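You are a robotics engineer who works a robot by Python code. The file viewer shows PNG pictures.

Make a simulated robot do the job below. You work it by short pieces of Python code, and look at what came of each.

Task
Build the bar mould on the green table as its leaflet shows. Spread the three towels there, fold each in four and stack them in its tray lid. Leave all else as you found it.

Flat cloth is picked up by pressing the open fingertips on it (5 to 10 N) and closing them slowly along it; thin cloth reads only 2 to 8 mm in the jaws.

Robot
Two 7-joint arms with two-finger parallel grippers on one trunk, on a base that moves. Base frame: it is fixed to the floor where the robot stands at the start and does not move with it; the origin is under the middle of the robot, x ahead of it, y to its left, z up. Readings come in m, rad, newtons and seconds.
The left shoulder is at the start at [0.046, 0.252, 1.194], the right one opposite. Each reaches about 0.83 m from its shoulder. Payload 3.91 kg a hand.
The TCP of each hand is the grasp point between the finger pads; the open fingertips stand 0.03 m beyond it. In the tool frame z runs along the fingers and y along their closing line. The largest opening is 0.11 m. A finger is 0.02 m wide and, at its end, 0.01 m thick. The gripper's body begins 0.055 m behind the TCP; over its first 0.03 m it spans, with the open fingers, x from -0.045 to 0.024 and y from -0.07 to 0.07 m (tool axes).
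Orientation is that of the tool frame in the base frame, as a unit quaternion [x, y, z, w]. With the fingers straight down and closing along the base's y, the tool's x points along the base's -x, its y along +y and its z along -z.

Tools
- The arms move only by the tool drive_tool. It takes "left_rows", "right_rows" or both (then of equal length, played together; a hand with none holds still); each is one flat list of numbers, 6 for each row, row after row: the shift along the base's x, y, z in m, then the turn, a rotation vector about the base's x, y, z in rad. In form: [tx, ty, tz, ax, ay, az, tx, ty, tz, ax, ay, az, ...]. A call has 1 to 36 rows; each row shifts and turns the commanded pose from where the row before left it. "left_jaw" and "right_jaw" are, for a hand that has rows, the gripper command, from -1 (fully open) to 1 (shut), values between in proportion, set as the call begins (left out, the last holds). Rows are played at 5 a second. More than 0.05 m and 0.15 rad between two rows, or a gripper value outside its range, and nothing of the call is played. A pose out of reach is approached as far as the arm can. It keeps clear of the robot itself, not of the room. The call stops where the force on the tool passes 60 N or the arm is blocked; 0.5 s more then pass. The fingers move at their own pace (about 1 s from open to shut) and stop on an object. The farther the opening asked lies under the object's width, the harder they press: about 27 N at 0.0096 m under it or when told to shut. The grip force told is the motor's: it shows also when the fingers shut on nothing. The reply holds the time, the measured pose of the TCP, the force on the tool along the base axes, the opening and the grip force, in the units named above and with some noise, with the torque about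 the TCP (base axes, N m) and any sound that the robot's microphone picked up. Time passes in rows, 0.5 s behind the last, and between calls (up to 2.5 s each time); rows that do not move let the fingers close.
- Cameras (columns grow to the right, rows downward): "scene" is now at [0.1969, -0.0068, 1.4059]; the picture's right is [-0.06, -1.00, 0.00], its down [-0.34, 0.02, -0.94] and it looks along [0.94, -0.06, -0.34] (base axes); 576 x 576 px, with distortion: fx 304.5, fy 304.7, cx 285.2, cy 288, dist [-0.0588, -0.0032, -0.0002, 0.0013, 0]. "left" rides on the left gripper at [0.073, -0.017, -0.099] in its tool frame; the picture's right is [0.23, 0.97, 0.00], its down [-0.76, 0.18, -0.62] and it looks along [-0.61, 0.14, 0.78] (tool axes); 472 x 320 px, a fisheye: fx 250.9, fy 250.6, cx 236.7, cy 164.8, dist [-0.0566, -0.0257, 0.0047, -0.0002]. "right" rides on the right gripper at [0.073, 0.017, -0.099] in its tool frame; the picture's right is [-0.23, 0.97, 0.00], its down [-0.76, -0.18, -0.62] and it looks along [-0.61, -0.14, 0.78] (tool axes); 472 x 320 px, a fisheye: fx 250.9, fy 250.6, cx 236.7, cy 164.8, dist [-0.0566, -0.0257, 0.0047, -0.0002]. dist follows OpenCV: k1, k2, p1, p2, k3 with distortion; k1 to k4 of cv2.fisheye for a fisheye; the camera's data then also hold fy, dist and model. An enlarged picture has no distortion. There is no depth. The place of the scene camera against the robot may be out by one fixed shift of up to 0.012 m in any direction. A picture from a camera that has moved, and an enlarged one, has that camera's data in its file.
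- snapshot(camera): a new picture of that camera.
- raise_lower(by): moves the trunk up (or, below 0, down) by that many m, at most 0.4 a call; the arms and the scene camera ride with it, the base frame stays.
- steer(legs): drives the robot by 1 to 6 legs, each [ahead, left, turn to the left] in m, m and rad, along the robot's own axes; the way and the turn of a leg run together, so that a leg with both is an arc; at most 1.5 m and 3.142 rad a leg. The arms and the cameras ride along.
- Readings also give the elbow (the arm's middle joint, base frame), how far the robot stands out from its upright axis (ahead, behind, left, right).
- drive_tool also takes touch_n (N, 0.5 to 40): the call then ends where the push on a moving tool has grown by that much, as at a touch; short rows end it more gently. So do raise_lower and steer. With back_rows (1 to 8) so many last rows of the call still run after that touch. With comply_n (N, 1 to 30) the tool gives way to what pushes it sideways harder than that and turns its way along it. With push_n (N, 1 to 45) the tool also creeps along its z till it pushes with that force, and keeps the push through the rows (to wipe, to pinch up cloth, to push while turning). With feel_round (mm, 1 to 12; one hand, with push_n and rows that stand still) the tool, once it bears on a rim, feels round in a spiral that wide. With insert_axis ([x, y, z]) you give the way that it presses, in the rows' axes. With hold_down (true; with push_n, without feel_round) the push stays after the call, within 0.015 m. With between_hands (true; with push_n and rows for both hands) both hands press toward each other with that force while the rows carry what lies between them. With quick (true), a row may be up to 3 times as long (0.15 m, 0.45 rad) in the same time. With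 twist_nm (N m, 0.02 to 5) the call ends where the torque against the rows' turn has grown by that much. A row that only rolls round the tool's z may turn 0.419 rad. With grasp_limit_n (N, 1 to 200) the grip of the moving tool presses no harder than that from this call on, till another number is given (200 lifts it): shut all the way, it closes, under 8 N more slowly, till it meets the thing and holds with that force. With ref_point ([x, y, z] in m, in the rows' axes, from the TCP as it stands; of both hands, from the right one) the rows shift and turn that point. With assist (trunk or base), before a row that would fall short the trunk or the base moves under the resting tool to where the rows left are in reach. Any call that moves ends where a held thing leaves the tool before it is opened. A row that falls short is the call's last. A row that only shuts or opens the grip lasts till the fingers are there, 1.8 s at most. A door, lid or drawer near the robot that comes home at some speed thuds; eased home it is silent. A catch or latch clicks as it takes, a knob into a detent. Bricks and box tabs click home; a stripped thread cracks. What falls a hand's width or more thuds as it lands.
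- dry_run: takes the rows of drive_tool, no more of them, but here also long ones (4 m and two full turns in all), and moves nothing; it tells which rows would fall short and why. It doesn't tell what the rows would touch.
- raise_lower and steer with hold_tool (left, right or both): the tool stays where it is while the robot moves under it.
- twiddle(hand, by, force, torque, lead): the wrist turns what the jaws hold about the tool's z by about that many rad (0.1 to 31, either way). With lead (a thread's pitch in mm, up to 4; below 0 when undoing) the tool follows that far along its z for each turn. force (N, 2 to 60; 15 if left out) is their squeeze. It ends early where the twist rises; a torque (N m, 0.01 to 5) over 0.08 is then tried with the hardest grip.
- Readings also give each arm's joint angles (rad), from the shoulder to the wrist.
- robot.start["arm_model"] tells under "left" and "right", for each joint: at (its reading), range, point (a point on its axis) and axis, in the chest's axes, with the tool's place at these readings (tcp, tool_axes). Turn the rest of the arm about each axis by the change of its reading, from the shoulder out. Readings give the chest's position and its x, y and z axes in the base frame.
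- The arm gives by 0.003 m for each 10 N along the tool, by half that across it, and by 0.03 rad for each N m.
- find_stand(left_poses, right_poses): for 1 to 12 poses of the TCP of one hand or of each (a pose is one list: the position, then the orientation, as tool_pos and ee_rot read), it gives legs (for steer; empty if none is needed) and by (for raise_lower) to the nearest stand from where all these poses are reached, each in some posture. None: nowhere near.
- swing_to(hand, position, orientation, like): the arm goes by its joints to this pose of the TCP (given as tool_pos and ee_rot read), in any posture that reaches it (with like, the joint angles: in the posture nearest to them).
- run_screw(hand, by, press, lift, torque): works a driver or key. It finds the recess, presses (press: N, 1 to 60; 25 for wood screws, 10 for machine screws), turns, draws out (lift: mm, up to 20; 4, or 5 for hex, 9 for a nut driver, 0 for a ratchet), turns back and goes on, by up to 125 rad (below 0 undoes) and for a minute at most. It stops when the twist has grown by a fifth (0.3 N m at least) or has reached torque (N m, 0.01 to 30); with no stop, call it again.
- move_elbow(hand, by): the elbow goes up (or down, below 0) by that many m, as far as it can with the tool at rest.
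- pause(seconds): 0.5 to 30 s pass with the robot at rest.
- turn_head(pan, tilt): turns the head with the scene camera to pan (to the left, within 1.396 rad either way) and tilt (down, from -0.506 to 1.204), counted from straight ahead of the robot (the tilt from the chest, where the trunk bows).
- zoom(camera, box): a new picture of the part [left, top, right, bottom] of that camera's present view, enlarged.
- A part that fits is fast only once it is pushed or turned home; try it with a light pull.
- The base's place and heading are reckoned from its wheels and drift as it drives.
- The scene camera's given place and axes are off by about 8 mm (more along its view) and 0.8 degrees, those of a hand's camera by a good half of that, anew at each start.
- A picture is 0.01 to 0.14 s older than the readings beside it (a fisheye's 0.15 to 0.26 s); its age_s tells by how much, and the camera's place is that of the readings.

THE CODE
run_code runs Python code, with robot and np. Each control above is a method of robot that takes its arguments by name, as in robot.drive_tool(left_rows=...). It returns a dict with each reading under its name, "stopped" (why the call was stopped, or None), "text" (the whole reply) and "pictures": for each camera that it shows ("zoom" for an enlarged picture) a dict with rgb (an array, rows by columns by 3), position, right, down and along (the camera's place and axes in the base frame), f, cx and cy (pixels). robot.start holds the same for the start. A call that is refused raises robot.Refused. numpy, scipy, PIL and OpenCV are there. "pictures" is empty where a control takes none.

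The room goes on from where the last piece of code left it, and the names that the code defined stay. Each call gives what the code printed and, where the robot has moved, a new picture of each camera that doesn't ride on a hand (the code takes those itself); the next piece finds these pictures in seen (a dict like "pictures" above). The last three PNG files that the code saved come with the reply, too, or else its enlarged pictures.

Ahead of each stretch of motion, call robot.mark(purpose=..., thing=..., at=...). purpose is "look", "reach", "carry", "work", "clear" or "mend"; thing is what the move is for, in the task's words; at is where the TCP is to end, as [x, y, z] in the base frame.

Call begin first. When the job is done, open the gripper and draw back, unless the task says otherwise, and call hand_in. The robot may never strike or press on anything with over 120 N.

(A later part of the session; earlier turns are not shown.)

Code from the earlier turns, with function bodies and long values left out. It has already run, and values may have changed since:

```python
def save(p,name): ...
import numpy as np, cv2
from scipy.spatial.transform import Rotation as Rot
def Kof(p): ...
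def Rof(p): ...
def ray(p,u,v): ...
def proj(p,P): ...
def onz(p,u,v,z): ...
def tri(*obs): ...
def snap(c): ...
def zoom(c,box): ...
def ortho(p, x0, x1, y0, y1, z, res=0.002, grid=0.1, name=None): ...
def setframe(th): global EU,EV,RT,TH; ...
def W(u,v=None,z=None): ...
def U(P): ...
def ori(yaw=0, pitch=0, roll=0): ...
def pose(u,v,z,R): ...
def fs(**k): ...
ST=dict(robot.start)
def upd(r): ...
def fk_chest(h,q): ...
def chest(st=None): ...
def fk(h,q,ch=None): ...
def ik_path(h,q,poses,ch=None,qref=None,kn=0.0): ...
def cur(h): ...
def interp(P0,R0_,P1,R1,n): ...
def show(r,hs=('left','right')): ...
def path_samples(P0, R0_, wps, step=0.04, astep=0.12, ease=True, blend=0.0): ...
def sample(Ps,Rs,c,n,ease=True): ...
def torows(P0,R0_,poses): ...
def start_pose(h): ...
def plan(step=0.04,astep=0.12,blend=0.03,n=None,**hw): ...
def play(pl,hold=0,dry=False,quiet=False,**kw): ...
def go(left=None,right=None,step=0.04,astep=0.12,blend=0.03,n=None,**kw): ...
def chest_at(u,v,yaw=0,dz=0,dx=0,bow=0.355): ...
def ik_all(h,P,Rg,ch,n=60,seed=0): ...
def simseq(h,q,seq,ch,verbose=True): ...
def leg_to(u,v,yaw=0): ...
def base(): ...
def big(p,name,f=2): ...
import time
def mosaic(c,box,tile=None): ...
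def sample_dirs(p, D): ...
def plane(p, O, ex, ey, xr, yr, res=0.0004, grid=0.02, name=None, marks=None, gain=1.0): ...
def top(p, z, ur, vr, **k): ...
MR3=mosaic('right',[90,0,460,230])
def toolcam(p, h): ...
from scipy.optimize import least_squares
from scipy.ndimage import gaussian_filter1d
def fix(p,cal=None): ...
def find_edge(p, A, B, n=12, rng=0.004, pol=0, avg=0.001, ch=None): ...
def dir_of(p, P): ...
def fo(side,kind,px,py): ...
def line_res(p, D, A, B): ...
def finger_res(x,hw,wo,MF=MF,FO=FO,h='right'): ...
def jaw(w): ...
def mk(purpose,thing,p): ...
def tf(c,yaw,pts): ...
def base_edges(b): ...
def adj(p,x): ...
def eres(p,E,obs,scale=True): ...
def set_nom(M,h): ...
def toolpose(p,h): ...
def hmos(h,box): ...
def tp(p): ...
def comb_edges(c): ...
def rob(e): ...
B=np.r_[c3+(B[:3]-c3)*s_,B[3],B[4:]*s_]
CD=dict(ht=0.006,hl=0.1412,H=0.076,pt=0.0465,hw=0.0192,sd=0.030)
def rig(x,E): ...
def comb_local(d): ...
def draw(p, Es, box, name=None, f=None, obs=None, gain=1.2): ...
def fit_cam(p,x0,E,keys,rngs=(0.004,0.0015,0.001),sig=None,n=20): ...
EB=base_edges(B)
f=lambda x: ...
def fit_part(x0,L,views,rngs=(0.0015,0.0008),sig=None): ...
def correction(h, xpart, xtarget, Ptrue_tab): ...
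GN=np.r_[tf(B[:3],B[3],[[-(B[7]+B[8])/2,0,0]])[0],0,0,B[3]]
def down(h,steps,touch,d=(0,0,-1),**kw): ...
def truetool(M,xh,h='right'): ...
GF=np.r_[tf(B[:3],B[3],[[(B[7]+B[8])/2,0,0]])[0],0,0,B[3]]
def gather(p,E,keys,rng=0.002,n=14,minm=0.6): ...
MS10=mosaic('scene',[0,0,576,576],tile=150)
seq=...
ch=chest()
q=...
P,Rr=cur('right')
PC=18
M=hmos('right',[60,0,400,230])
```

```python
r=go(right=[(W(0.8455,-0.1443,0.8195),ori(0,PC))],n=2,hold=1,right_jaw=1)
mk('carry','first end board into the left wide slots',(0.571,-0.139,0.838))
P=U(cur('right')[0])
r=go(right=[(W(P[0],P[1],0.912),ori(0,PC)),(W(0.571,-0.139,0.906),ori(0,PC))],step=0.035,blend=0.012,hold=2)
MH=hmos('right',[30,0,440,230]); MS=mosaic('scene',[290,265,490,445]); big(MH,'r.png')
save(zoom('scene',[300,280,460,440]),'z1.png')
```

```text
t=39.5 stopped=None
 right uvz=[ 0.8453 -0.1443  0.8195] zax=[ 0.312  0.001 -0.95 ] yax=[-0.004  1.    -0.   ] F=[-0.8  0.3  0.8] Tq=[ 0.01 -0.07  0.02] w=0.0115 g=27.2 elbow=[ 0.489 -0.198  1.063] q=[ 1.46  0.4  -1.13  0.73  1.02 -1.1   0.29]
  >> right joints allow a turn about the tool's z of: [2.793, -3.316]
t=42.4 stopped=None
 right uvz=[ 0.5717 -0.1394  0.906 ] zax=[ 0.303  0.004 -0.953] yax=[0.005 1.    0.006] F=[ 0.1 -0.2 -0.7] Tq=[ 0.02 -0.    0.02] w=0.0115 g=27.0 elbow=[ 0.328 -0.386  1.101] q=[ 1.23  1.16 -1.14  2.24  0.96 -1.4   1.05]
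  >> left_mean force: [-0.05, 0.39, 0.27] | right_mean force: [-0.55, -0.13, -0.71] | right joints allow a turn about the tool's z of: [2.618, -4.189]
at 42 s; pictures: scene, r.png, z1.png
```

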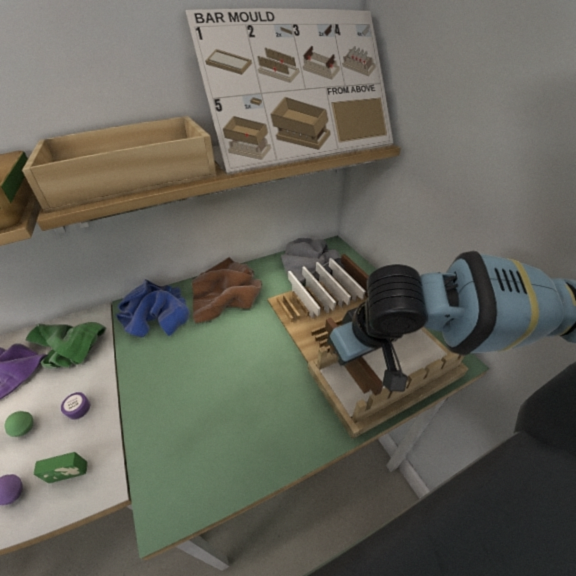

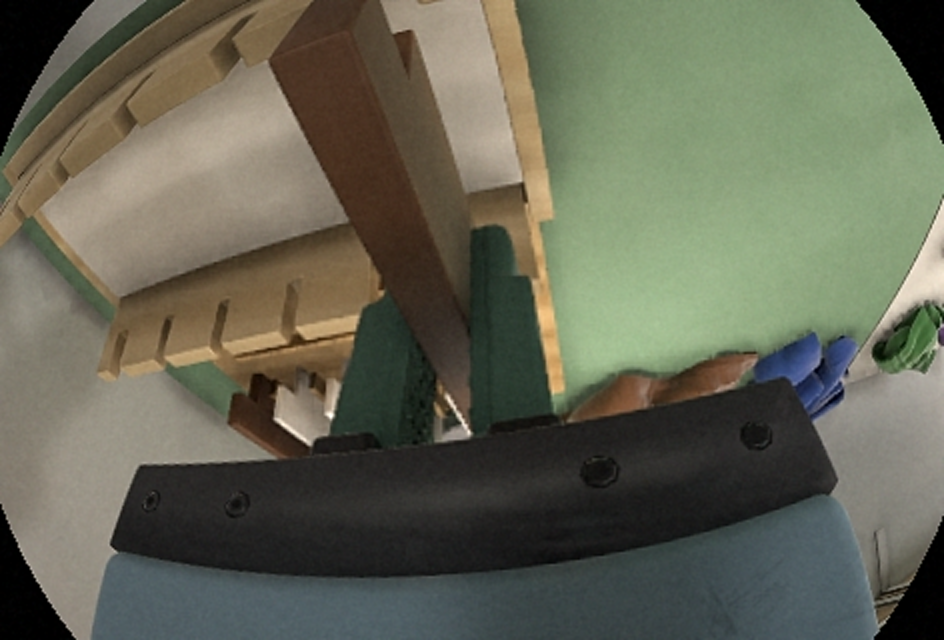

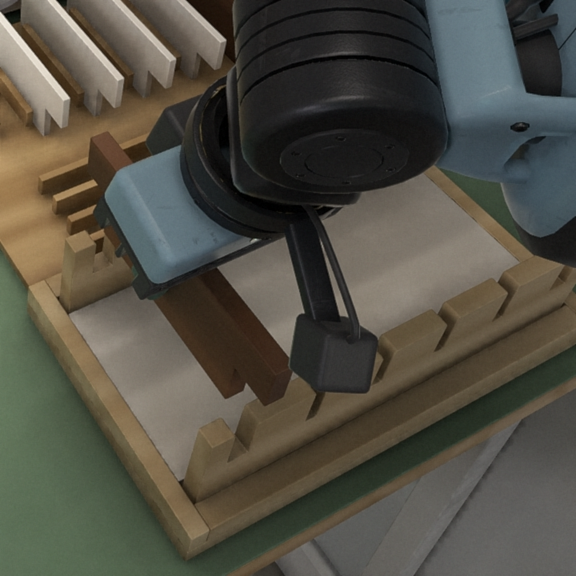

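```python
XD=dict(hl=0.082,hb=0.0591,H=0.0605,he=0.0287)
def Tm(x): return (np.array(x[:3],float),Rot.from_rotvec(x[3:6]).as_matrix())
def box(x,lo,hi): return (*Tm(x),np.array(lo,float),np.array(hi,float))
def teeth(d=CD):
    return [(-d['hl'],-0.1264)]+[(i*d['pt']-d['hw'],i*d['pt']+d['hw']) for i in (-2,-1,0,1,2)]+[(0.1264,d['hl'])]
def comb_boxes(x,d=CD):
    return [box(x,(-d['ht'],-d['hl'],-d['H']),(d['ht'],d['hl'],-d['sd']))]+[box(x,(-d['ht'],a,-d['sd']),(d['ht'],b,0)) for a,b in teeth()]
def comb_full(d=CD):
    ht=d['ht']; E={}; m=0.0025
    for i,(a,b) in enumerate(teeth()):
        for s,nm in ((-1,'n'),(1,'f')):
            E['t%s%d'%(nm,i)]=[(s*ht,a+m,0),(s*ht,b-m,0)]
            E['a%s%d'%(nm,i)]=[(s*ht,a,-0.004),(s*ht,a,-0.056 if i==0 else -0.026)]
            E['b%s%d'%(nm,i)]=[(s*ht,b,-0.004),(s*ht,b,-0.056 if i==6 else -0.026)]
        E['ta%d'%i]=[(-ht+m,a,0),(ht-m,a,0)]; E['tb%d'%i]=[(-ht+m,b,0),(ht-m,b,0)]
    return E
def piece_boxes(x,t,d=XD): return [box(x,(-d['hl'],-t,-d['he']),(d['hl'],t,0)),box(x,(-d['hb'],-t,-d['H']),(d['hb'],t,-d['he']))]
def piece_full(t,d=XD):
    hl,hb,H,he=d['hl'],d['hb'],d['H'],d['he']; E={}; m=0.002
    for s,nm in ((1,'L'),(-1,'R')):
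        y=s*t
        E['top1'+nm]=[(-hl+m,y,0),(-0.015,y,0)]; E['top2'+nm]=[(0.015,y,0),(hl-m,y,0)]
        E['bot1'+nm]=[(-hb+m,y,-H),(-0.005,y,-H)]; E['bot2'+nm]=[(0.005,y,-H),(hb-m,y,-H)]
        for e,en in ((-1,'n'),(1,'f')):
            E['ev'+en+nm]=[(e*hl,y,-m),(e*hl,y,-he+m)]; E['eb'+en+nm]=[(e*(hl-m),y,-he),(e*(hb+m),y,-he)]; E['bv'+en+nm]=[(e*hb,y,-he-m),(e*hb,y,-H+m)]
    for e,en in ((-1,'n'),(1,'f')):
        k=t*0.55
        E['xt'+en]=[(e*hl,-k,0),(e*hl,k,0)]; E['xe'+en]=[(e*hl,-k,-he),(e*hl,k,-he)]; E['xb'+en]=[(e*hb,-k,-H),(e*hb,k,-H)]
    return E
def hand_boxes(P,Rr,w,cam):
    x=np.r_[U(P),Rot.from_matrix(RT.T@Rr.as_matrix()).as_rotvec()]
    b=[box(x,(-0.012,w/2-0.001,-0.06),(0.012,w/2+0.021,0.032)),box(x,(-0.012,-w/2-0.021,-0.06),(0.012,-w/2+0.001,0.032)),box(x,(-0.047,-0.072,-0.105),(0.0255,0.072,-0.0535))]
    if cam=='scene': b+=[box(x,(-0.05,-0.05,-0.24),(0.05,0.05,-0.10)),box(x,(0.03,-0.012,-0.145),(0.105,0.045,-0.08))]
    return b
def hits(o,P,boxes,short=0.0):
    # does the ray o->P (table frame) hit a box (before P if short>0, anywhere beyond otherwise)? returns smallest distance
    d=P-o; L=np.linalg.norm(d); d=d/L; best=9
    for c,R,lo,hi in boxes:
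        oo=(o-c)@R; dd=d@R; dd=np.where(np.abs(dd)<1e-9,1e-9,dd); t1=(lo-oo)/dd; t2=(hi-oo)/dd
        a=np.minimum(t1,t2).max(); b=np.maximum(t1,t2).min()
        if a<b and b>0: best=min(best,max(a,0))
    return best,L
def gather2(p,E,boxes,rng,spacing=0.008,sil=True,minm=0.35):
    o=U(p['position']); obs=[]; R=Rof(p)
    for k,(A,Bb) in E.items():
        A,Bb=np.array(A,float),np.array(Bb,float); n=max(3,int(np.linalg.norm(Bb-A)/spacing)); t=(Bb-A)/np.linalg.norm(Bb-A)
        for f in np.linspace(0,1,n):
            P=A+(Bb-A)*f; nr=np.cross(P-o,t); nn=np.linalg.norm(nr)
            if nn<0.15*np.linalg.norm(P-o): continue
            nr/=nn; ds=[]
            for s in (-1,1):
                h1,L=hits(o,P+s*nr*0.0005,boxes); h2,L2=hits(o,P+s*nr*(rng+0.0005),boxes); ds.append((h1-L,h2-L2))
            if min(d[0] for d in ds)<-0.004 or min(d[1] for d in ds)<-0.02: continue
            if sil and max(d[0] for d in ds)<0.004: continue
            D=W(P-o)@R
            if D[2]<0.35*np.linalg.norm(D): continue
            (Dd,off,m),=find_edge(p,P,P+t*1e-4,n=1,rng=rng)
            c=sample_dirs(p,np.array([W(P+s*nr*rng-o)@R for s in (-1,1)]))
            if c.sum(1).min()<3: continue
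            if m*0.001/rng>minm and abs(off)<rng*0.9: obs.append((k,Dd))
    return obs
def pre(s,E): return {s+k:v for k,v in E.items()}
LF=comb_full()
XN=np.r_[GN[:2],0.8454,0,0,B[3]]; XF=np.r_[GF[:2],0.8454,0,0,B[3]]
BB=[box(np.r_[B[:3],0,0,B[3]],(-B[4],-B[5],-0.025),(B[4],B[5],0))]
PLACED=[]
def world(xn=None,xf=None):
    xn=XN if xn is None else xn; xf=XF if xf is None else xf
    return {**{k:v for k,v in EB.items() if k in ('on','of','ol','or')},**pre('N',rig(xn,LF)),**pre('F',rig(xf,LF))}
def wboxes(): return BB+comb_boxes(XN)+comb_boxes(XF)+sum([piece_boxes(x,t) for x,t in PLACED],[])
def joint(MH,MS,t,xp_tool,rngs=(0.0025,0.0012,0.0008),free_combs=False,h='right'):
    global XN,XF
    FH,FS=fix(MH),fix(MS); LP=piece_full(t); w=ST[h+'_gripper_width']
    def pose(z):
        P,Rr=truetool(MH,z[:6],h); return P,Rr,np.r_[U(P+Rr.apply(xp_tool[0]))+z[12:15],(Rot.from_rotvec(z[15:18])*Rot.from_matrix(RT.T@(Rr*xp_tool[1]).as_matrix())).as_rotvec()]
    z=np.r_[np.zeros(18),np.zeros(12)]; xn0,xf0=XN.copy(),XF.copy()
    cs=[0.0008,0.001,0.0005,0.002,0.01,0.004] if free_combs else [0.0002,0.0003,0.0001,0.0005,0.002,0.0007]
    sig=np.r_[[0.002]*3,[0.006]*3,[0.0005]*3,[0.0012]*3,0.003,0.0005,0.003,0.004,0.01,0.003,cs,cs]
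    PL={k:v for k,v in EB.items() if k in('pl','pr')}
    def model(z): return {**world(xn0+z[18:24],xf0+z[24:30]),**PL,**pre('P',rig(pose(z)[2],LP))}
    for rg in rngs:
        P,Rr,xp=pose(z); E=model(z); XN,XF=xn0+z[18:24],xf0+z[24:30]; obs=[]
        for p,x,c in ((FH,z[:6],h),(FS,z[6:12],'scene')):
            bx=wboxes()+piece_boxes(xp,t)+hand_boxes(P,Rr,w,c)
            obs.append(gather2(adj(p,x),{k:v for k,v in E.items() if k not in PL},bx,rg if c==h else min(rg,0.002))+gather2(adj(p,x),PL,bx,rg if c==h else min(rg,0.002),sil=False))
        def f(z):
            E=model(z); return np.r_[rob(eres(adj(FH,z[:6]),E,obs[0])/0.0003),rob(eres(adj(FS,z[6:12]),E,obs[1])/0.0003),z/sig]
        z=least_squares(f,z,x_scale=0.001,max_nfev=25).x
    P,Rr,xp=pose(z); E=model(z); XN,XF=xn0+z[18:24],xf0+z[24:30]
    print('hand',(z[:6]*1000).round(1),'scene',(z[6:12]*1000).round(1),'in hand',(z[12:18]*1000).round(1)); print('XN',XN,'XF',XF); print('piece',xp)
    print('obs',[(sum(k[0]=='P' for k,_ in o),len(o)) for o in obs],'med',[np.median(np.abs(eres(adj(p,x),E,o))).round(5) for p,x,o in ((FH,z[:6],obs[0]),(FS,z[6:12],obs[1]))])
    return dict(P=U(P),xp=xp,H=adj(FH,z[:6]),S=adj(FS,z[6:12]),obs=obs,E=E,z=z)
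def inhand(pc,du,dz):
    # piece top centre relative to the TCP (table offsets du,dz at pitch pc) -> tool frame
    R=ori(0,pc); return (R.inv().apply(W(du,0,dz)),R.inv()*Rot.from_matrix(RT))
def showfit(J):
    xp=J['xp']; E=J['E']
    for p,o,nm,bx in ((J['S'],J['obs'][1],'o1.png',[xp[:3]+d for d in ([-0.09,0.05,-0.12],[0.09,0.05,-0.1],[0.09,-0.05,0],[-0.09,-0.05,0])]),(J['H'],J['obs'][0],'o2.png',[xp[:3]+d for d in ([-0.085,0.03,-0.06],[0.07,0.05,-0.1],[0.07,-0.12,-0.06],[-0.085,-0.02,0])])):
        ks={k for k,_ in o}; draw(p,[{k:E[k] for k in ks}],bx,nm,obs=o,gain=1.5)
t0=time.time(); J=joint(MH,MS,0.006,inhand(PC,0.0005,0.008),free_combs=True); print(time.time()-t0); showfit(J)
```

```text
hand [-2.4  2.4 -0.9 -1.1 -2.6 -3.2] scene [ 0.4 -0.2 -0.2  0.1 -0.2 -0. ] in hand [ 2.3 -0.2  1.2 -1.4 -9.4 -0.3]
XN [ 0.5045 -0.2586  0.8448  0.0006  0.0008  0.0034] XF [ 0.6371 -0.2599  0.8453  0.0015 -0.0042 -0.0108]
piece [ 0.5722 -0.1373  0.9145  0.0009 -0.0072 -0.0107]
obs [(19, 122), (2, 80)] med [np.float64(0.0001), np.float64(7e-05)]
12.378525972366333
at 42 s; pictures: o1.png, o2.png
```

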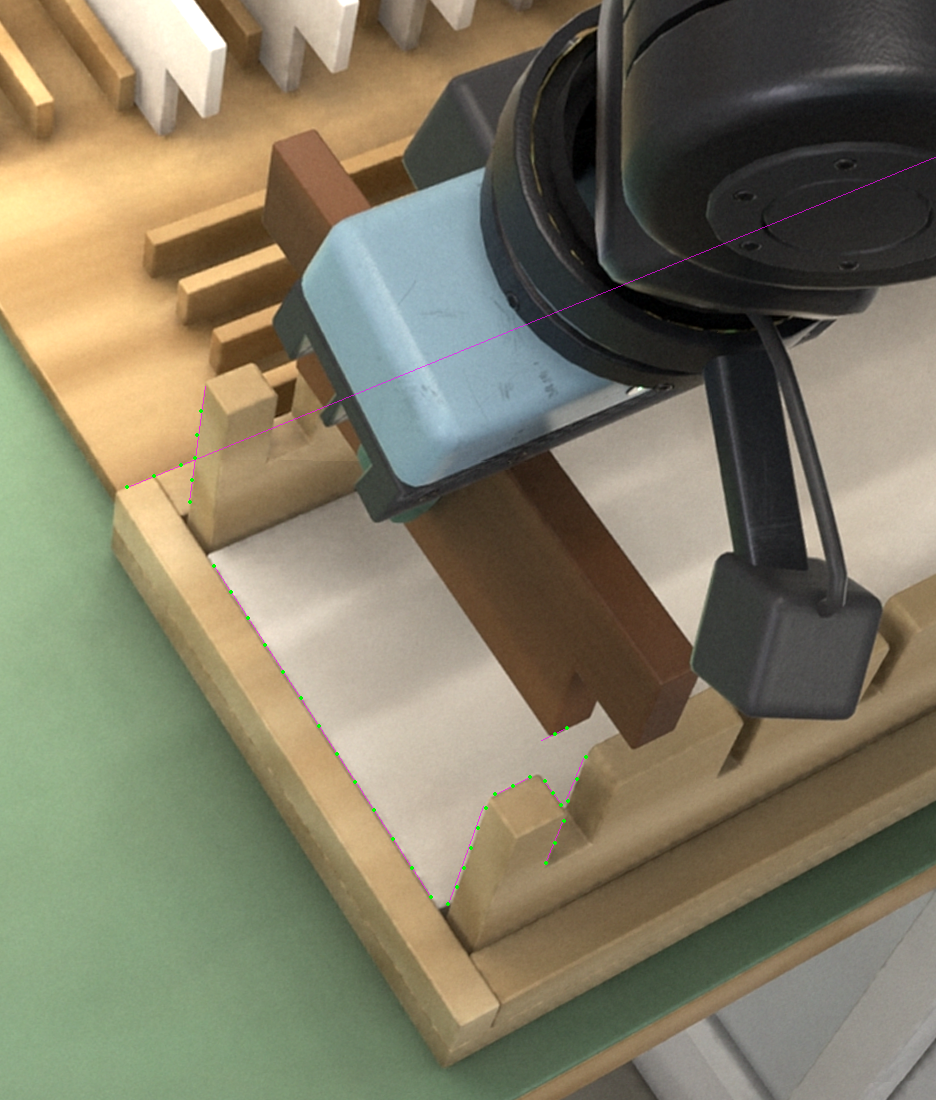

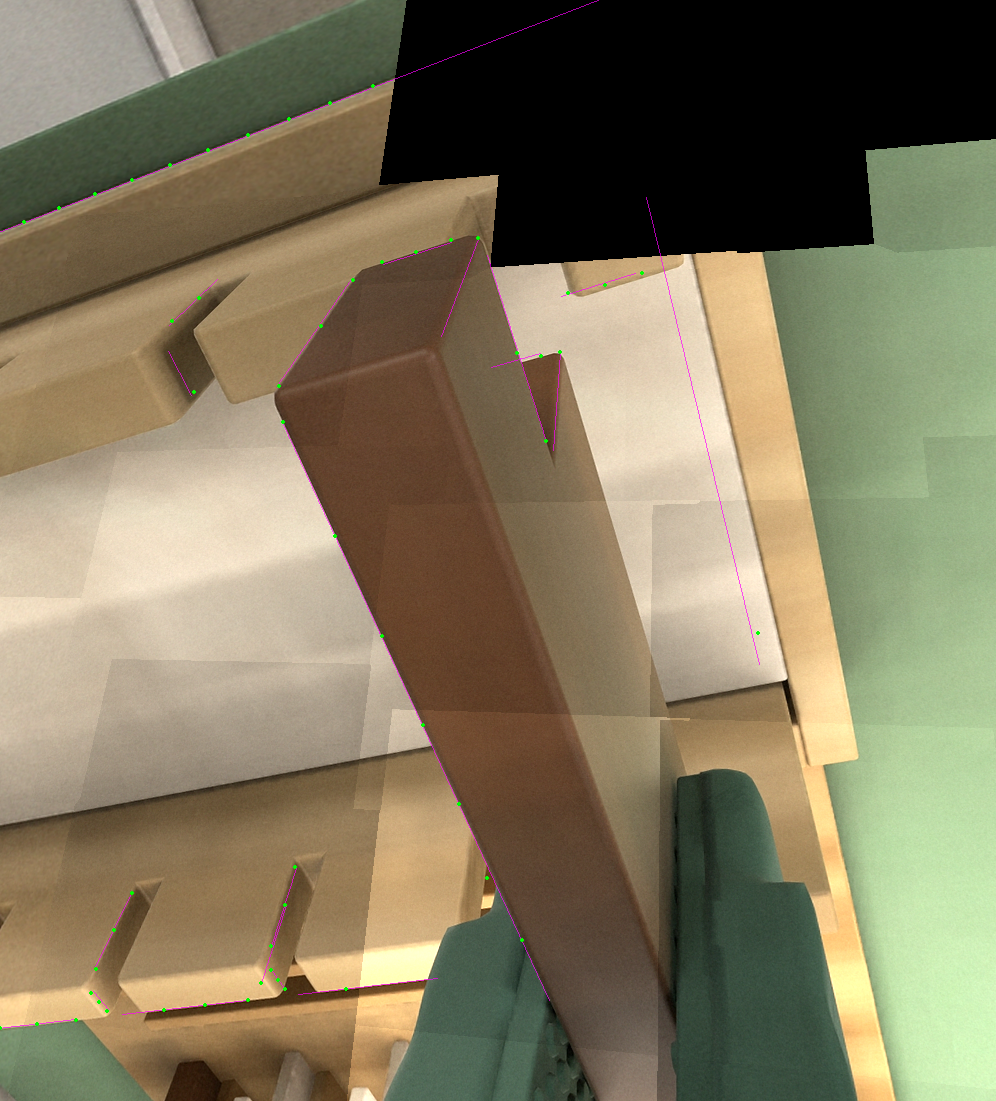

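```python
XN=np.r_[GN[:2],0.8454,0,0,B[3]]; XF=np.r_[GF[:2],0.8454,0,0,B[3]]
def joint(MH,MS,t,xp_tool,rngs=(0.002,0.0012,0.0008),free_combs=False,h='right',x0=None):
    global XN,XF
    FH,FS=fix(MH),fix(MS); LP=piece_full(t); w=ST[h+'_gripper_width']
    def pose(z):
        P,Rr=truetool(MH,z[:6],h); return P,Rr,np.r_[U(P+Rr.apply(xp_tool[0]))+z[12:15],(Rot.from_rotvec(z[15:18])*Rot.from_matrix(RT.T@(Rr*xp_tool[1]).as_matrix())).as_rotvec()]
    z=np.r_[np.zeros(18),np.zeros(12)]; xn0,xf0=XN.copy(),XF.copy()
    cs=[0.0008,0.001,0.0005,0.002,0.01,0.004] if free_combs else [0.0002,0.0003,0.0001,0.0005,0.002,0.0007]
    sig=np.r_[[0.003]*3,[0.008]*3,[0.0005]*3,[0.0012]*3,0.003,0.0005,0.003,0.004,0.01,0.003,cs,cs]
    PL={k:v for k,v in EB.items() if k in('pl','pr')}
    def model(z): return {**world(xn0+z[18:24],xf0+z[24:30]),**PL,**pre('P',rig(pose(z)[2],LP))}
    # coarse: dense search of the hand camera's shift by edge strength along the model's visible edges
    if x0 is None:
        P,Rr,xp=pose(z); bx=wboxes()+piece_boxes(xp,t)+hand_boxes(P,Rr,w,h); o=U(FH['position']); pts=[];nrs=[]
        for k,(A,Bb) in {**world(),**PL}.items():
            A,Bb=np.array(A),np.array(Bb); L=np.linalg.norm(Bb-A); tt=(Bb-A)/L
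            for f in np.linspace(0,1,max(2,int(L/0.012))):
                Q=A+(Bb-A)*f; nr=np.cross(Q-o,tt); nr/=np.linalg.norm(nr); ds=[hits(o,Q+s*nr*0.0006,bx) for s in (-1,1)]; ds=[a-b for a,b in ds]
                if min(ds)>-0.004 and (max(ds)>0.004 or k in PL) and np.linalg.norm(Q-o)<0.25: pts.append(Q);nrs.append(nr)
        pts,nrs=np.array(pts),np.array(nrs); s=np.arange(-0.012,0.0121,0.0002)
        col=sample_dirs(FH,W((pts[:,None]+s[None,:,None]*nrs[:,None]-o).reshape(-1,3))@Rof(FH)).reshape(len(pts),len(s),3).astype(float)
        g=np.linalg.norm(gaussian_filter1d(col,2,axis=1,order=1),axis=2); g[(col.sum(2)<3).any(1)]=0; g=np.minimum(g,5)
        gr=np.arange(-0.007,0.0071,0.0005); G=np.stack(np.meshgrid(gr,gr,gr,indexing='ij'),-1).reshape(-1,3)
        idx=np.clip(np.round((-(G@nrs.T)+0.012)/0.0002).astype(int),0,len(s)-1); sc=g[np.arange(len(pts))[None],idx].mean(1)-0.1*(np.linalg.norm(G,axis=1)/0.005)**2
        z[:3]=G[np.argmax(sc)]; print('coarse',z[:3]*1000,sc.max().round(2),np.median(sc).round(2))
    else: z[:6]=x0
    for rg in rngs:
        P,Rr,xp=pose(z); E=model(z); XN,XF=xn0+z[18:24],xf0+z[24:30]; obs=[]
        for p,x,c in ((FH,z[:6],h),(FS,z[6:12],'scene')):
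            bx=wboxes()+piece_boxes(xp,t)+hand_boxes(P,Rr,w,c)
            obs.append(gather2(adj(p,x),{k:v for k,v in E.items() if k not in PL},bx,rg)+gather2(adj(p,x),PL,bx,rg,sil=False))
        def f(z):
            E=model(z); return np.r_[rob(eres(adj(FH,z[:6]),E,obs[0])/0.0003),rob(eres(adj(FS,z[6:12]),E,obs[1])/0.0003),z/sig]
        z=least_squares(f,z,x_scale=0.001,max_nfev=25).x
    P,Rr,xp=pose(z); E=model(z); XN,XF=xn0+z[18:24],xf0+z[24:30]
    print('hand',(z[:6]*1000).round(1),'scene',(z[6:12]*1000).round(1),'in hand',(z[12:18]*1000).round(1)); print('XN',XN,'XF',XF); print('piece',xp)
    print('obs',[(sum(k[0]=='P' for k,_ in o),len(o)) for o in obs],'med',[np.median(np.abs(eres(adj(p,x),E,o))).round(5) for p,x,o in ((FH,z[:6],obs[0]),(FS,z[6:12],obs[1]))])
    return dict(P=U(P),xp=xp,H=adj(FH,z[:6]),S=adj(FS,z[6:12]),obs=obs,E=E,z=z)
J=joint(MH,MS,0.006,inhand(PC,0.002,0.009),free_combs=True); showfit(J)
```

```text
coarse [-2.5 -3.5 -0.5] 2.69 0.98
hand [-1.4 -1.4 -0.4 -8.1  2.2 -4.2] scene [ 0.5 -0.3  0.   0.6 -1.4  0.1] in hand [  0.8  -0.    0.7  -2.6 -12.6   0.5]
XN [ 0.5056 -0.2591  0.8443  0.0012 -0.0023  0.0028] XF [ 0.6387 -0.2588  0.8448  0.0026 -0.0006  0.0014]
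piece [ 0.5729 -0.1415  0.9151 -0.0073 -0.0057 -0.011 ]
obs [(19, 214), (9, 86)] med [np.float64(6e-05), np.float64(7e-05)]
at 42 s; pictures: o1.png, o2.png
```

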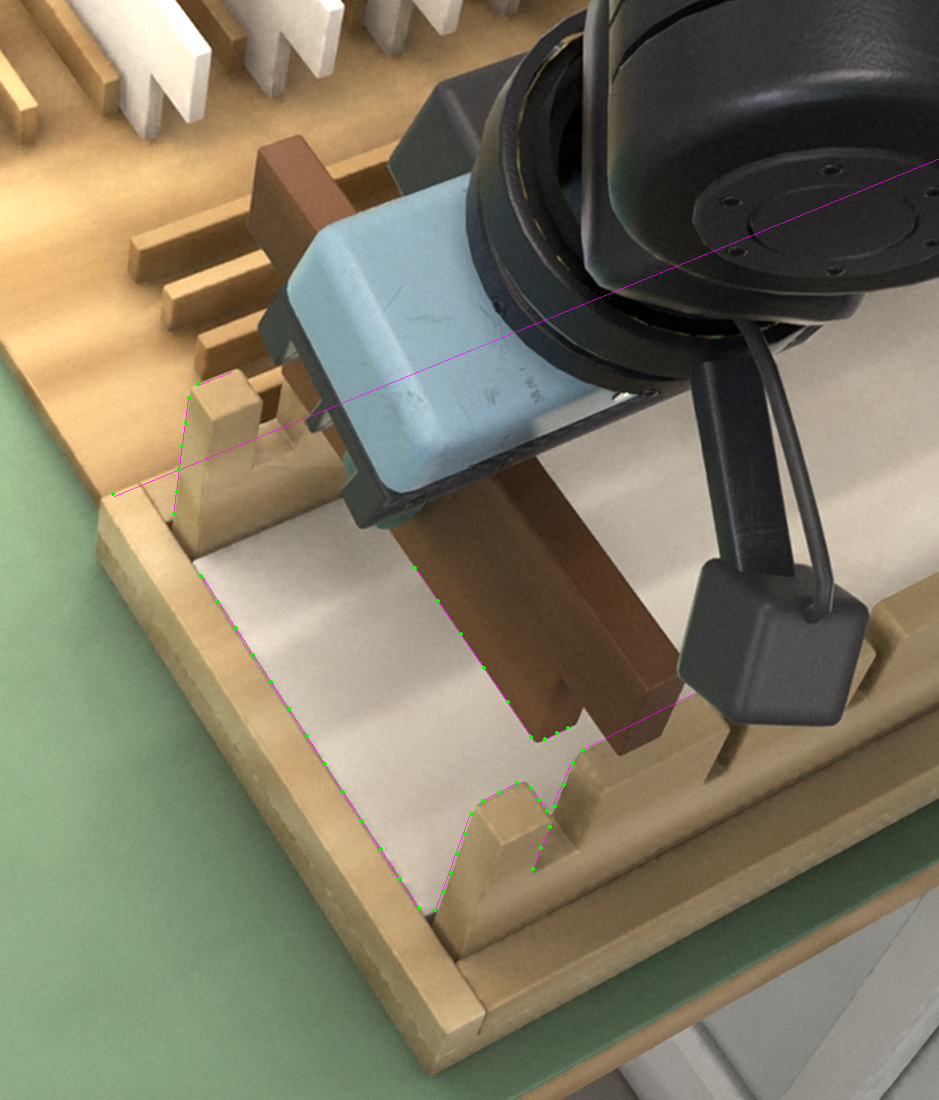

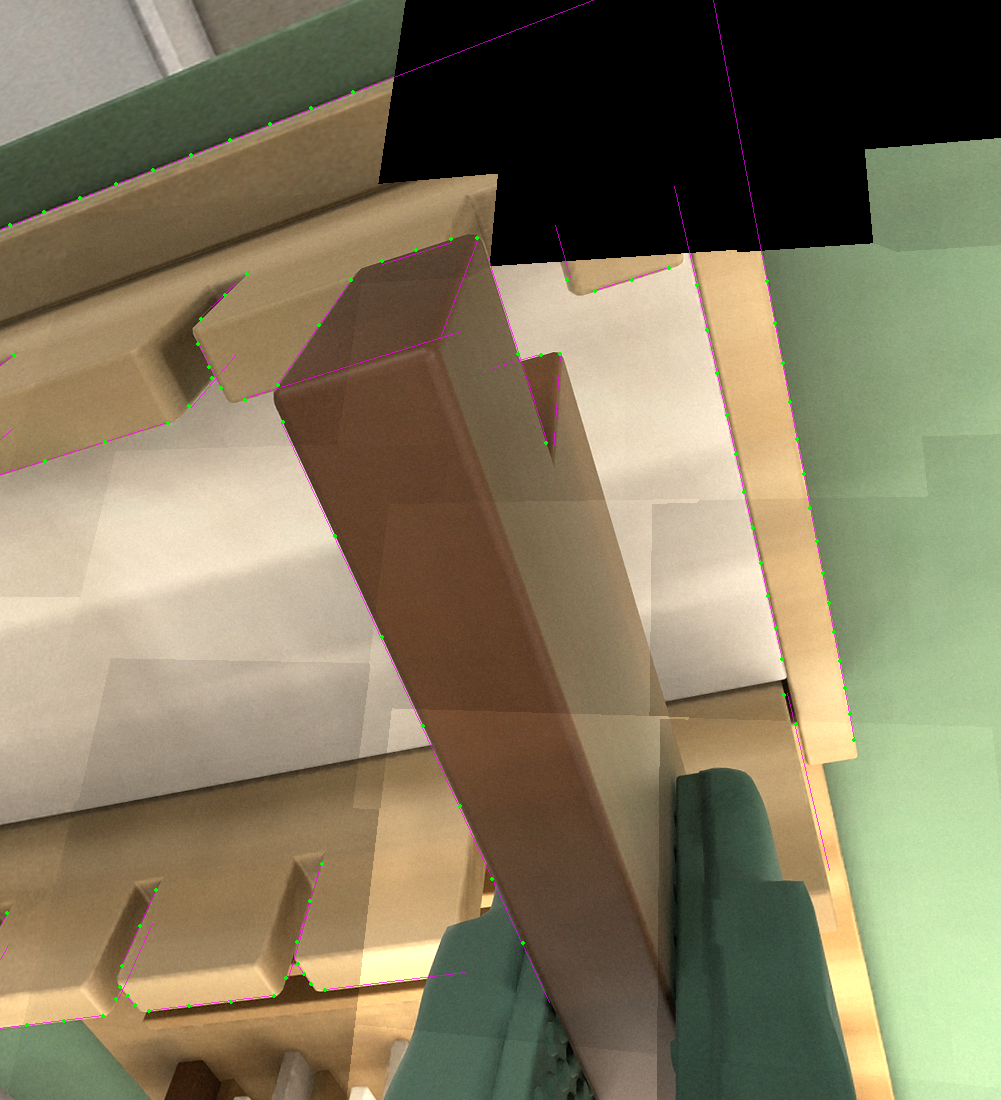

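```python
def slot(sv,ztop):
    a=rig(XN,{'s':[(0,sv,0)]})['s'][0]; b=rig(XF,{'s':[(0,sv,0)]})['s'][0]; c=(a+b)/2
    return np.array([c[0],c[1],ztop,0,0,np.arctan2(b[1]-a[1],b[0]-a[0])])
def insert(J,sv,h='right'):
    tg=slot(sv,0.845+XD['H']+0.002); print('target',tg)
    Pn,Rn=correction(h,J['xp'],tg,J['P'])
    go(**{h:[(Pn,Rn)]},n=2,quiet=True)
    z0=cur(h)[0][2]
    r=down(h,[0.003]*2+[0.005]*5+[0.003]*2+[0.005]*4+[0.003]+[0.002]*5,4.5)
    print('piece top now',tg[2]-(z0-cur(h)[0][2])); return r
r=insert(J,0.1193)
save(zoom('scene',[300,290,440,430]),'z1.png')
```

```text
target [ 0.5719 -0.1397  0.9075  0.      0.      0.0022]
corr mm [-1.   1.9 -7.6] mrad [ 7.3  5.7 13.1]
t=47.0 stopped=stopped in row 17 (right hand): the force on the tool changed by as much as was asked; the commanded pose now lies on the row's line, as far along as the tool got
 right uvz=[ 0.5701 -0.1367  0.8367] zax=[ 0.303  0.008 -0.953] yax=[-0.009  1.     0.006] F=[-0.1 -0.   0.5] Tq=[-0.02  0.02  0.  ] w=0.0115 g=27.4 elbow=[ 0.327 -0.378  1.077] q=[ 1.13  1.11 -1.23  2.14  0.81 -1.26  1.05]
  >> right joints allow a turn about the tool's z of: [3.316, -4.538] | stopped in row 17 (right hand): the force on the tool changed by as much as was asked; the commanded pose now lies on the row's line, as far along as the tool got
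piece top now 0.8453999999999999
at 47 s; pictures: scene, z1.png
```

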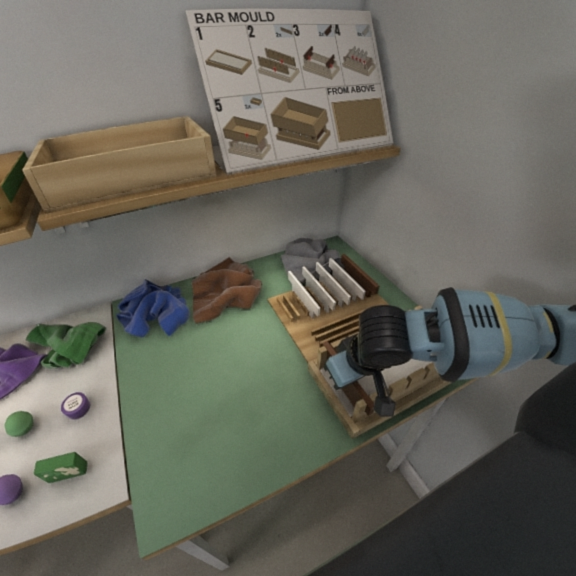

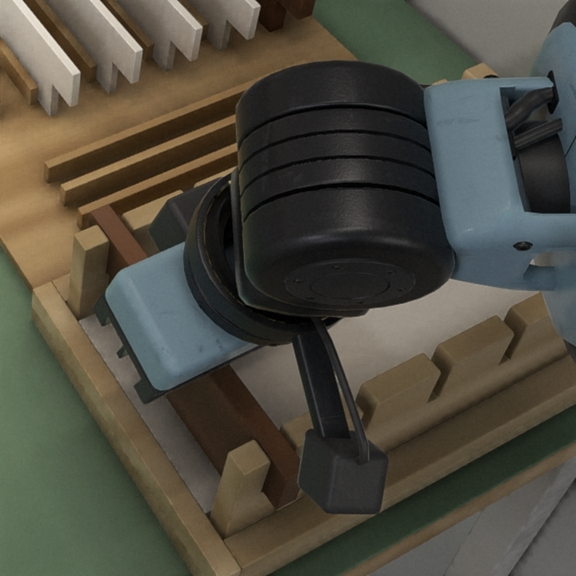

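```python
PLACED.append((slot(0.1193,0.845),0.006))
PC=24
simseq('right',ST['right_joint angles'],[('rise',(0.571,-0.137,0.895),ori(0,18)),('above',(0.77,-0.30,0.98),ori(0,PC))],chest())
mk('clear','first end board',(0.571,-0.137,0.895))
P,Rr=cur('right')
r=go(right=[(P,Rr)],n=1,right_jaw=jaw(0.028),quiet=True)
mk('reach','second end board of the bar mould',(0.845,-0.373,0.820))
r=go(right=[(W(0.571,-0.137,0.895),Rr),(W(0.77,-0.30,0.98),ori(0,PC))],step=0.04,blend=0.014)
r=upd(robot.raise_lower(by=-0.08)); show(r); base()
v0,v1=-0.373,-0.378
q=simseq('right',ST['right_joint angles'],[('above',(0.832,v0,0.885),ori(0,PC)),('pick',(0.844,v0,0.818),ori(0,PC)),('up',(0.844,v0,0.91),ori(0,PC)),('over',(0.571,v1,0.91),ori(0,PC)),('place',(0.571,v1,0.835),ori(0,PC))],chest())
M=hmos('right',[30,0,440,230]); big(M,'r.png')
top(fix(M),0.827,(0.74,0.94),(-0.42,-0.16),res=0.00025,grid=0.01,name='o1.png',marks=[tp(M)[0]])
```

```text
rise           [ 1.22  1.15 -1.17  2.23  0.93 -1.37  1.06] elbow [ 0.33 -0.38  1.1 ] min v -0.38 err 0.000 marg 0.28
above          [ 1.51  1.   -1.04  1.36  1.2  -1.29  0.29] elbow [ 0.39 -0.36  1.13] min v -0.39 err 0.000 marg 0.33
t=50.1 stopped=None
 right uvz=[ 0.7703 -0.3005  0.9802] zax=[ 0.406  0.002 -0.914] yax=[-0.002  1.     0.001] F=[-0.3 -0.2  0.1] Tq=[ 0.02 -0.03  0.02] w=0.0275 g=0.1 elbow=[ 0.391 -0.356  1.124] q=[ 1.51  0.99 -1.03  1.35  1.19 -1.29  0.28]
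  >> right joints allow a turn about the tool's z of: [2.793, -3.316]
t=51.6 stopped=None
 left uvz=[0.5162 0.4594 0.9203] zax=[ 0.001  0.006 -1.   ] yax=[0.006 1.    0.006] F=[0.  0.3 0.3] Tq=[-0.05 -0.01  0.  ] w=0.1101 g=0.1 elbow=[0.355 0.716 1.056] q=[ 1.59  1.22 -1.01  2.38  1.52 -1.76  1.11]
 right uvz=[ 0.7709 -0.3003  0.901 ] zax=[ 0.407  0.006 -0.913] yax=[-0.003  1.     0.005] F=[ 0.  -0.4 -0.6] Tq=[ 0.04 -0.02  0.03] w=0.0275 g=0.1 elbow=[ 0.402 -0.344  0.983] q=[ 1.36  0.91 -0.53  1.47  0.99 -1.51  0.22]
base uv [0.1523 0.1592] yaw -0.05 out [0.64, 0.3, 0.63, 0.58] chest [0.2071 0.1607 1.1161] bow 29.3 trunk [-0.371, 0.144]
above          [ 1.59  0.76 -0.58  0.89  0.94 -1.38 -0.13] elbow [ 0.46 -0.31  1.01] min v -0.34 err 0.000 marg 0.52
pick           [ 1.57  0.67 -0.59  0.69  0.93 -1.22 -0.22] elbow [ 0.47 -0.29  0.99] min v -0.30 err 0.000 marg 0.66
up             [ 1.68  0.73 -0.59  0.81  0.92 -1.4  -0.16] elbow [ 0.47 -0.3   1.03] min v -0.30 err 0.000 marg 0.60
over           [ 0.75  1.97 -0.64  2.01  1.66 -0.68  0.29] elbow [ 0.22 -0.41  1.22] min v -0.42 err 0.000 marg 0.50
place          [ 0.64  1.83 -0.66  1.96  1.43 -0.6   0.41] elbow [ 0.24 -0.42  1.18] min v -0.42 err 0.000 marg 0.51
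at 52 s; pictures: scene, r.png, o1.png
```

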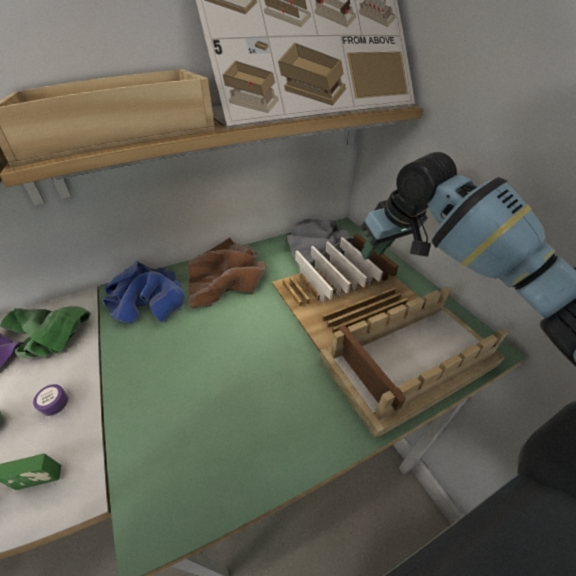

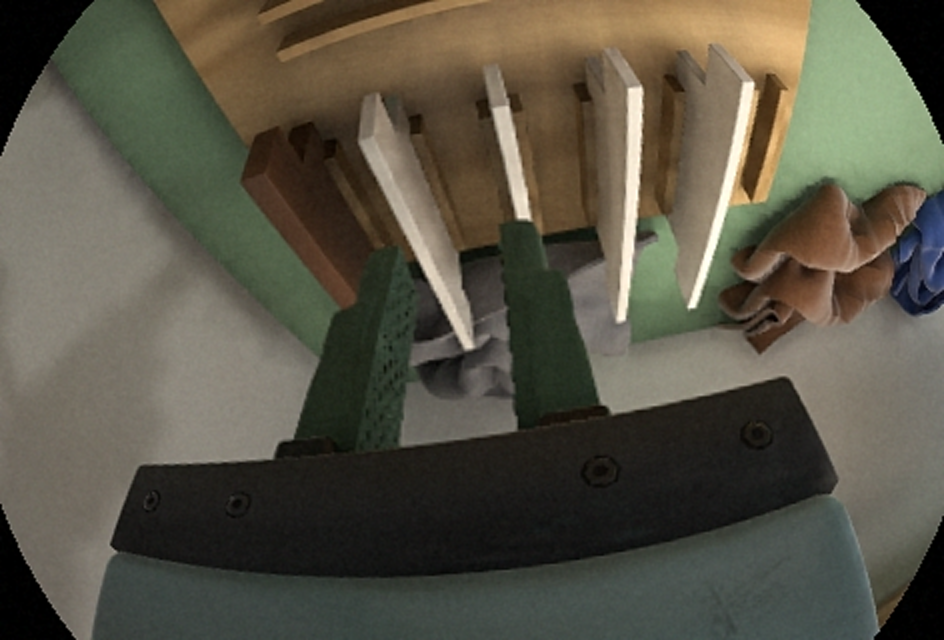

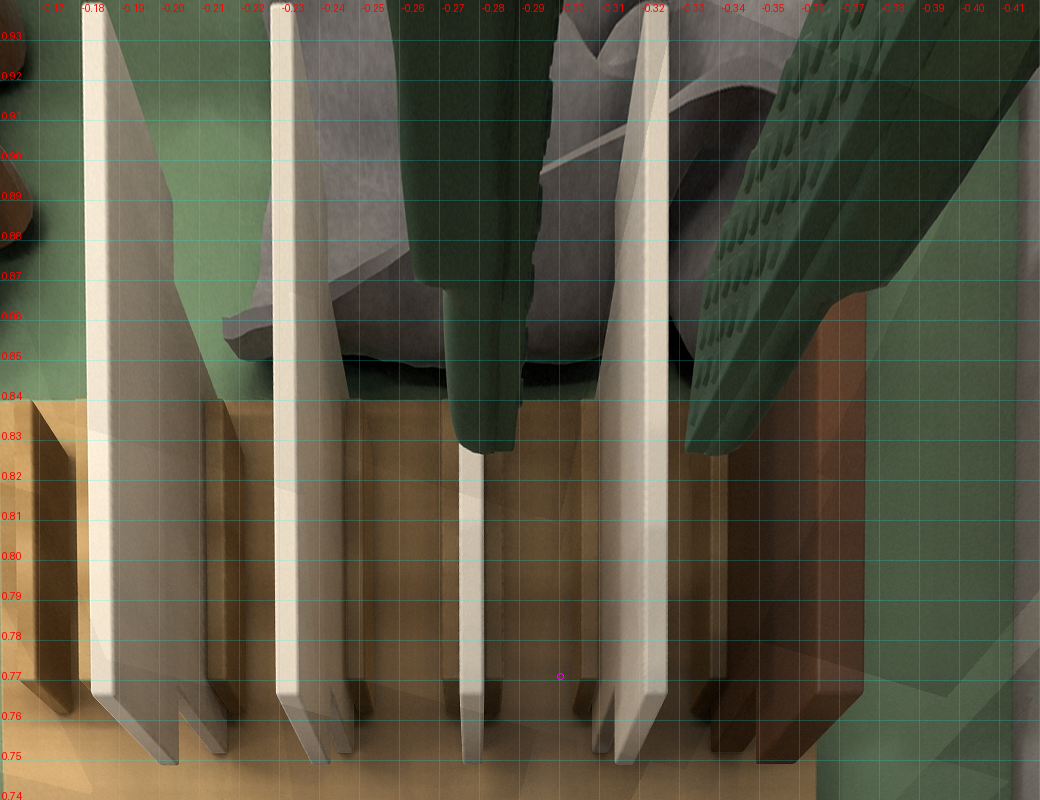

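```python
def selfmotion(h,q,dz,ch=None):
    q=np.array(q,float); t0,R0_,p,a=fk(h,q,ch); zt=p[3][2]+dz
    for i in range(400):
        t,R,p,a=fk(h,q,ch)
        if abs(p[3][2]-zt)<0.002: break
        J=np.vstack([np.cross(a,t-p).T,a.T]); n=np.linalg.svd(J)[2][-1]
        g=fk(h,q+n*1e-3,ch)[2][3][2]-p[3][2]; q=q+n*0.01*np.sign(g*(zt-p[3][2]))
        q=ik_path(h,q,[(t0,Rot.from_matrix(R0_))],ch)[0][0]
    return q
v0,v1=-0.370,-0.377
for dz in (-0.025,-0.04,-0.055):
    q=selfmotion('right',ST['right_joint angles'],dz); print(dz,q.round(2))
    q=simseq('right',q,[('pick',(0.844,v0,0.818),ori(0,PC)),('up',(0.844,v0,0.91),ori(0,PC)),('over',(0.571,v1,0.91),ori(0,PC)),('place',(0.571,v1,0.835),ori(0,PC)),('up',(0.571,v1,0.895),ori(0,PC)),
      ('pick4',(0.844,-0.324,0.82),ori(0,20)),('up',(0.844,-0.324,0.91),ori(0,20)),('over4',(0.571,-0.328,0.91),ori(0,20)),('pick3',(0.844,-0.278,0.82),ori(0,16)),('over3',(0.571,-0.281,0.91),ori(0,16)),('pick1',(0.844,-0.186,0.82),ori(0,12)),('over1',(0.571,-0.188,0.91),ori(0,12))],chest())
```

```text
-0.025 [ 1.29  0.82 -0.35  1.47  0.87 -1.6   0.16]
pick           [ 1.53  0.63 -0.44  0.71  0.8  -1.26 -0.25] elbow [ 0.47 -0.28  0.99] min v -0.32 err 0.000 marg 0.45
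up             [ 1.64  0.68 -0.44  0.82  0.8  -1.45 -0.19] elbow [ 0.48 -0.29  1.02] min v -0.29 err 0.000 marg 0.56
over           [ 0.24  1.09  0.58  2.01  1.17 -1.58  0.14] elbow [ 0.21 -0.39  0.96] min v -0.40 err 0.000 marg 0.42
place          [ 0.19  0.99  0.48  1.97  1.05 -1.44  0.09] elbow [ 0.19 -0.38  0.94] min v -0.39 err 0.000 marg 0.47
up             [ 0.23  1.07  0.56  2.01  1.15 -1.56  0.13] elbow [ 0.21 -0.39  0.96] min v -0.39 err 0.000 marg 0.45
pick4          [ 1.53  0.61 -0.52  0.81  0.8  -1.35 -0.11] elbow [ 0.48 -0.27  0.98] min v -0.40 err 0.000 marg 0.50
up             [ 1.65  0.65 -0.51  0.9   0.8  -1.54 -0.07] elbow [ 0.48 -0.28  1.01] min v -0.28 err 0.000 marg 0.47
over4          [ 0.29  1.19  0.43  2.11  1.21 -1.59  0.34] elbow [ 0.22 -0.4   0.99] min v -0.41 err 0.000 marg 0.34
pick3          [ 1.55  0.57 -0.61  0.86  0.81 -1.43  0.01] elbow [ 0.48 -0.26  0.98] min v -0.41 err 0.000 marg 0.43
over3          [ 0.4   1.41  0.16  2.18  1.32 -1.47  0.57] elbow [ 0.25 -0.42  1.05] min v -0.42 err 0.000 marg 0.34
pick1          [ 1.57  0.47 -0.71  0.95  0.8  -1.53  0.2 ] elbow [ 0.5  -0.23  0.98] min v -0.42 err 0.000 marg 0.30
over1          [ 1.    1.08 -0.32  2.28  1.19 -1.86  0.8 ] elbow [ 0.32 -0.38  0.97] min v -0.38 err 0.000 marg 0.15
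-0.04 [ 1.26  0.75 -0.25  1.47  0.79 -1.66  0.11]
pick           [ 1.52  0.61 -0.34  0.71  0.72 -1.28 -0.27] elbow [ 0.47 -0.27  0.98] min v -0.31 err 0.000 marg 0.40
up             [ 1.63  0.65 -0.35  0.82  0.72 -1.48 -0.22] elbow [ 0.48 -0.28  1.01] min v -0.28 err 0.000 marg 0.53
over           [ 0.39  0.97  0.56  2.01  1.08 -1.72  0.08] elbow [ 0.23 -0.38  0.93] min v -0.38 err 0.000 marg 0.29
place          [ 0.3   0.86  0.5   1.97  0.96 -1.57  0.  ] elbow [ 0.21 -0.35  0.9 ] min v -0.37 err 0.000 marg 0.34
up             [ 0.37  0.95  0.55  2.01  1.06 -1.69  0.06] elbow [ 0.22 -0.37  0.92] min v -0.37 err 0.000 marg 0.32
pick4          [ 1.5   0.57 -0.4   0.81  0.7  -1.39 -0.14] elbow [ 0.48 -0.26  0.97] min v -0.38 err 0.000 marg 0.35
up             [ 1.62  0.6  -0.4   0.9   0.7  -1.57 -0.11] elbow [ 0.49 -0.27  1.01] min v -0.27 err 0.000 marg 0.44
over4          [ 0.48  0.99  0.41  2.11  1.08 -1.81  0.25] elbow [ 0.24 -0.38  0.93] min v -0.38 err 0.000 marg 0.20
pick3          [ 1.52  0.52 -0.46  0.86  0.69 -1.47 -0.04] elbow [ 0.49 -0.25  0.97] min v -0.38 err 0.000 marg 0.24
over3          [ 0.61  1.03  0.21  2.18  1.12 -1.86  0.43] elbow [ 0.27 -0.38  0.94] min v -0.38 err 0.000 marg 0.15
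pick1          [ 1.53  0.42 -0.57  0.95  0.68 -1.57  0.16] elbow [ 0.5  -0.21  0.97] min v -0.38 err 0.000 marg 0.17
over1          [ 0.93  0.95 -0.2   2.28  1.12 -1.99  0.73] elbow [ 0.33 -0.36  0.94] min v -0.36 err 0.000 marg 0.02
-0.055 [ 1.24  0.66 -0.13  1.47  0.69 -1.72  0.04]
pick           [ 1.5   0.57 -0.23  0.71  0.62 -1.31 -0.31] elbow [ 0.48 -0.27  0.98] min v -0.29 err 0.000 marg 0.35
up             [ 1.61  0.61 -0.24  0.82  0.62 -1.51 -0.26] elbow [ 0.48 -0.28  1.01] min v -0.28 err 0.000 marg 0.50
over           [ 0.52  0.84  0.56  2.01  0.97 -1.86 -0.01] elbow [ 0.25 -0.35  0.9 ] min v -0.35 err 0.000 marg 0.15
place          [ 0.41  0.73  0.53  1.97  0.86 -1.7  -0.09] elbow [ 0.22 -0.33  0.87] min v -0.34 err 0.000 marg 0.20
up             [ 0.49  0.82  0.56  2.01  0.95 -1.83 -0.03] elbow [ 0.24 -0.34  0.89] min v -0.34 err 0.000 marg 0.18
pick4          [ 1.49  0.52 -0.27  0.81  0.59 -1.42 -0.19] elbow [ 0.48 -0.25  0.97] min v -0.35 err 0.000 marg 0.21
up             [ 1.6   0.55 -0.27  0.9   0.59 -1.61 -0.15] elbow [ 0.49 -0.26  1.  ] min v -0.26 err 0.000 marg 0.40
over4          [ 0.61  0.81  0.43  2.11  0.94 -1.98  0.13] elbow [ 0.27 -0.34  0.89] min v -0.34 err 0.000 marg 0.02
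pick3          [ 1.49  0.47 -0.32  0.86  0.56 -1.51 -0.09] elbow [ 0.49 -0.23  0.96] min v -0.34 err 0.000 marg 0.06
over3          [ 0.66  0.89  0.25  2.18  1.03 -1.99  0.35] elbow [ 0.28 -0.36  0.91] min v -0.36 err 0.000 marg 0.02
pick1          [ 1.51  0.39 -0.49  0.95  0.61 -1.59  0.12] elbow [ 0.5  -0.21  0.96] min v -0.35 err 0.000 marg 0.04
over1          [ 0.93  0.95 -0.2   2.28  1.12 -1.99  0.73] elbow [ 0.33 -0.36  0.94] min v -0.36 err 0.000 marg 0.02
at 52 s; pictures: none, as the robot has not moved
```

```python
r=upd(robot.move_elbow(hand='right',by=-0.045)); show(r,['right'])
r=go(right=[(W(0.832,-0.371,0.878),ori(0,PC)),(W(0.846,-0.371,0.820),ori(0,PC))],step=0.03,blend=0.014,hold=2)
def look_piece(vc):
    M=hmos('right',[100,0,340,230])
    top(fix(M),0.827,(0.745,0.87),(vc-0.06,vc+0.06),res=0.00015,grid=0.005,name='o1.png',marks=[tp(M)[0]],gain=1.4); print(tp(M)[0]); return M
M=look_piece(-0.371)
```

```text
t=52.7 stopped=None
 right uvz=[ 0.7702 -0.2998  0.8999] zax=[ 0.407  0.006 -0.913] yax=[-0.003  1.     0.005] F=[ 0.1 -0.3 -0.3] Tq=[ 0.03 -0.    0.02] w=0.0275 g=0.0 elbow=[ 0.417 -0.302  0.935] q=[ 1.24  0.7  -0.18  1.47  0.73 -1.69  0.07]
t=54.6 stopped=None
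 right uvz=[ 0.8461 -0.3716  0.82  ] zax=[ 0.408 -0.002 -0.913] yax=[ 0.001  1.    -0.002] F=[-0.6  0.1  0.1] Tq=[-0.01 -0.06  0.01] w=0.0275 g=0.0 elbow=[ 0.478 -0.268  0.982] q=[ 1.52  0.58 -0.28  0.68  0.66 -1.29 -0.3 ]
  >> left_mean force: [0.5, 0.14, 0.18] | right_mean force: [-0.25, -0.21, -0.07] | right joints allow a turn about the tool's z of: [3.491, -2.793]
[ 0.8462 -0.3715  0.8203]
at 55 s; pictures: scene, o1.png
```

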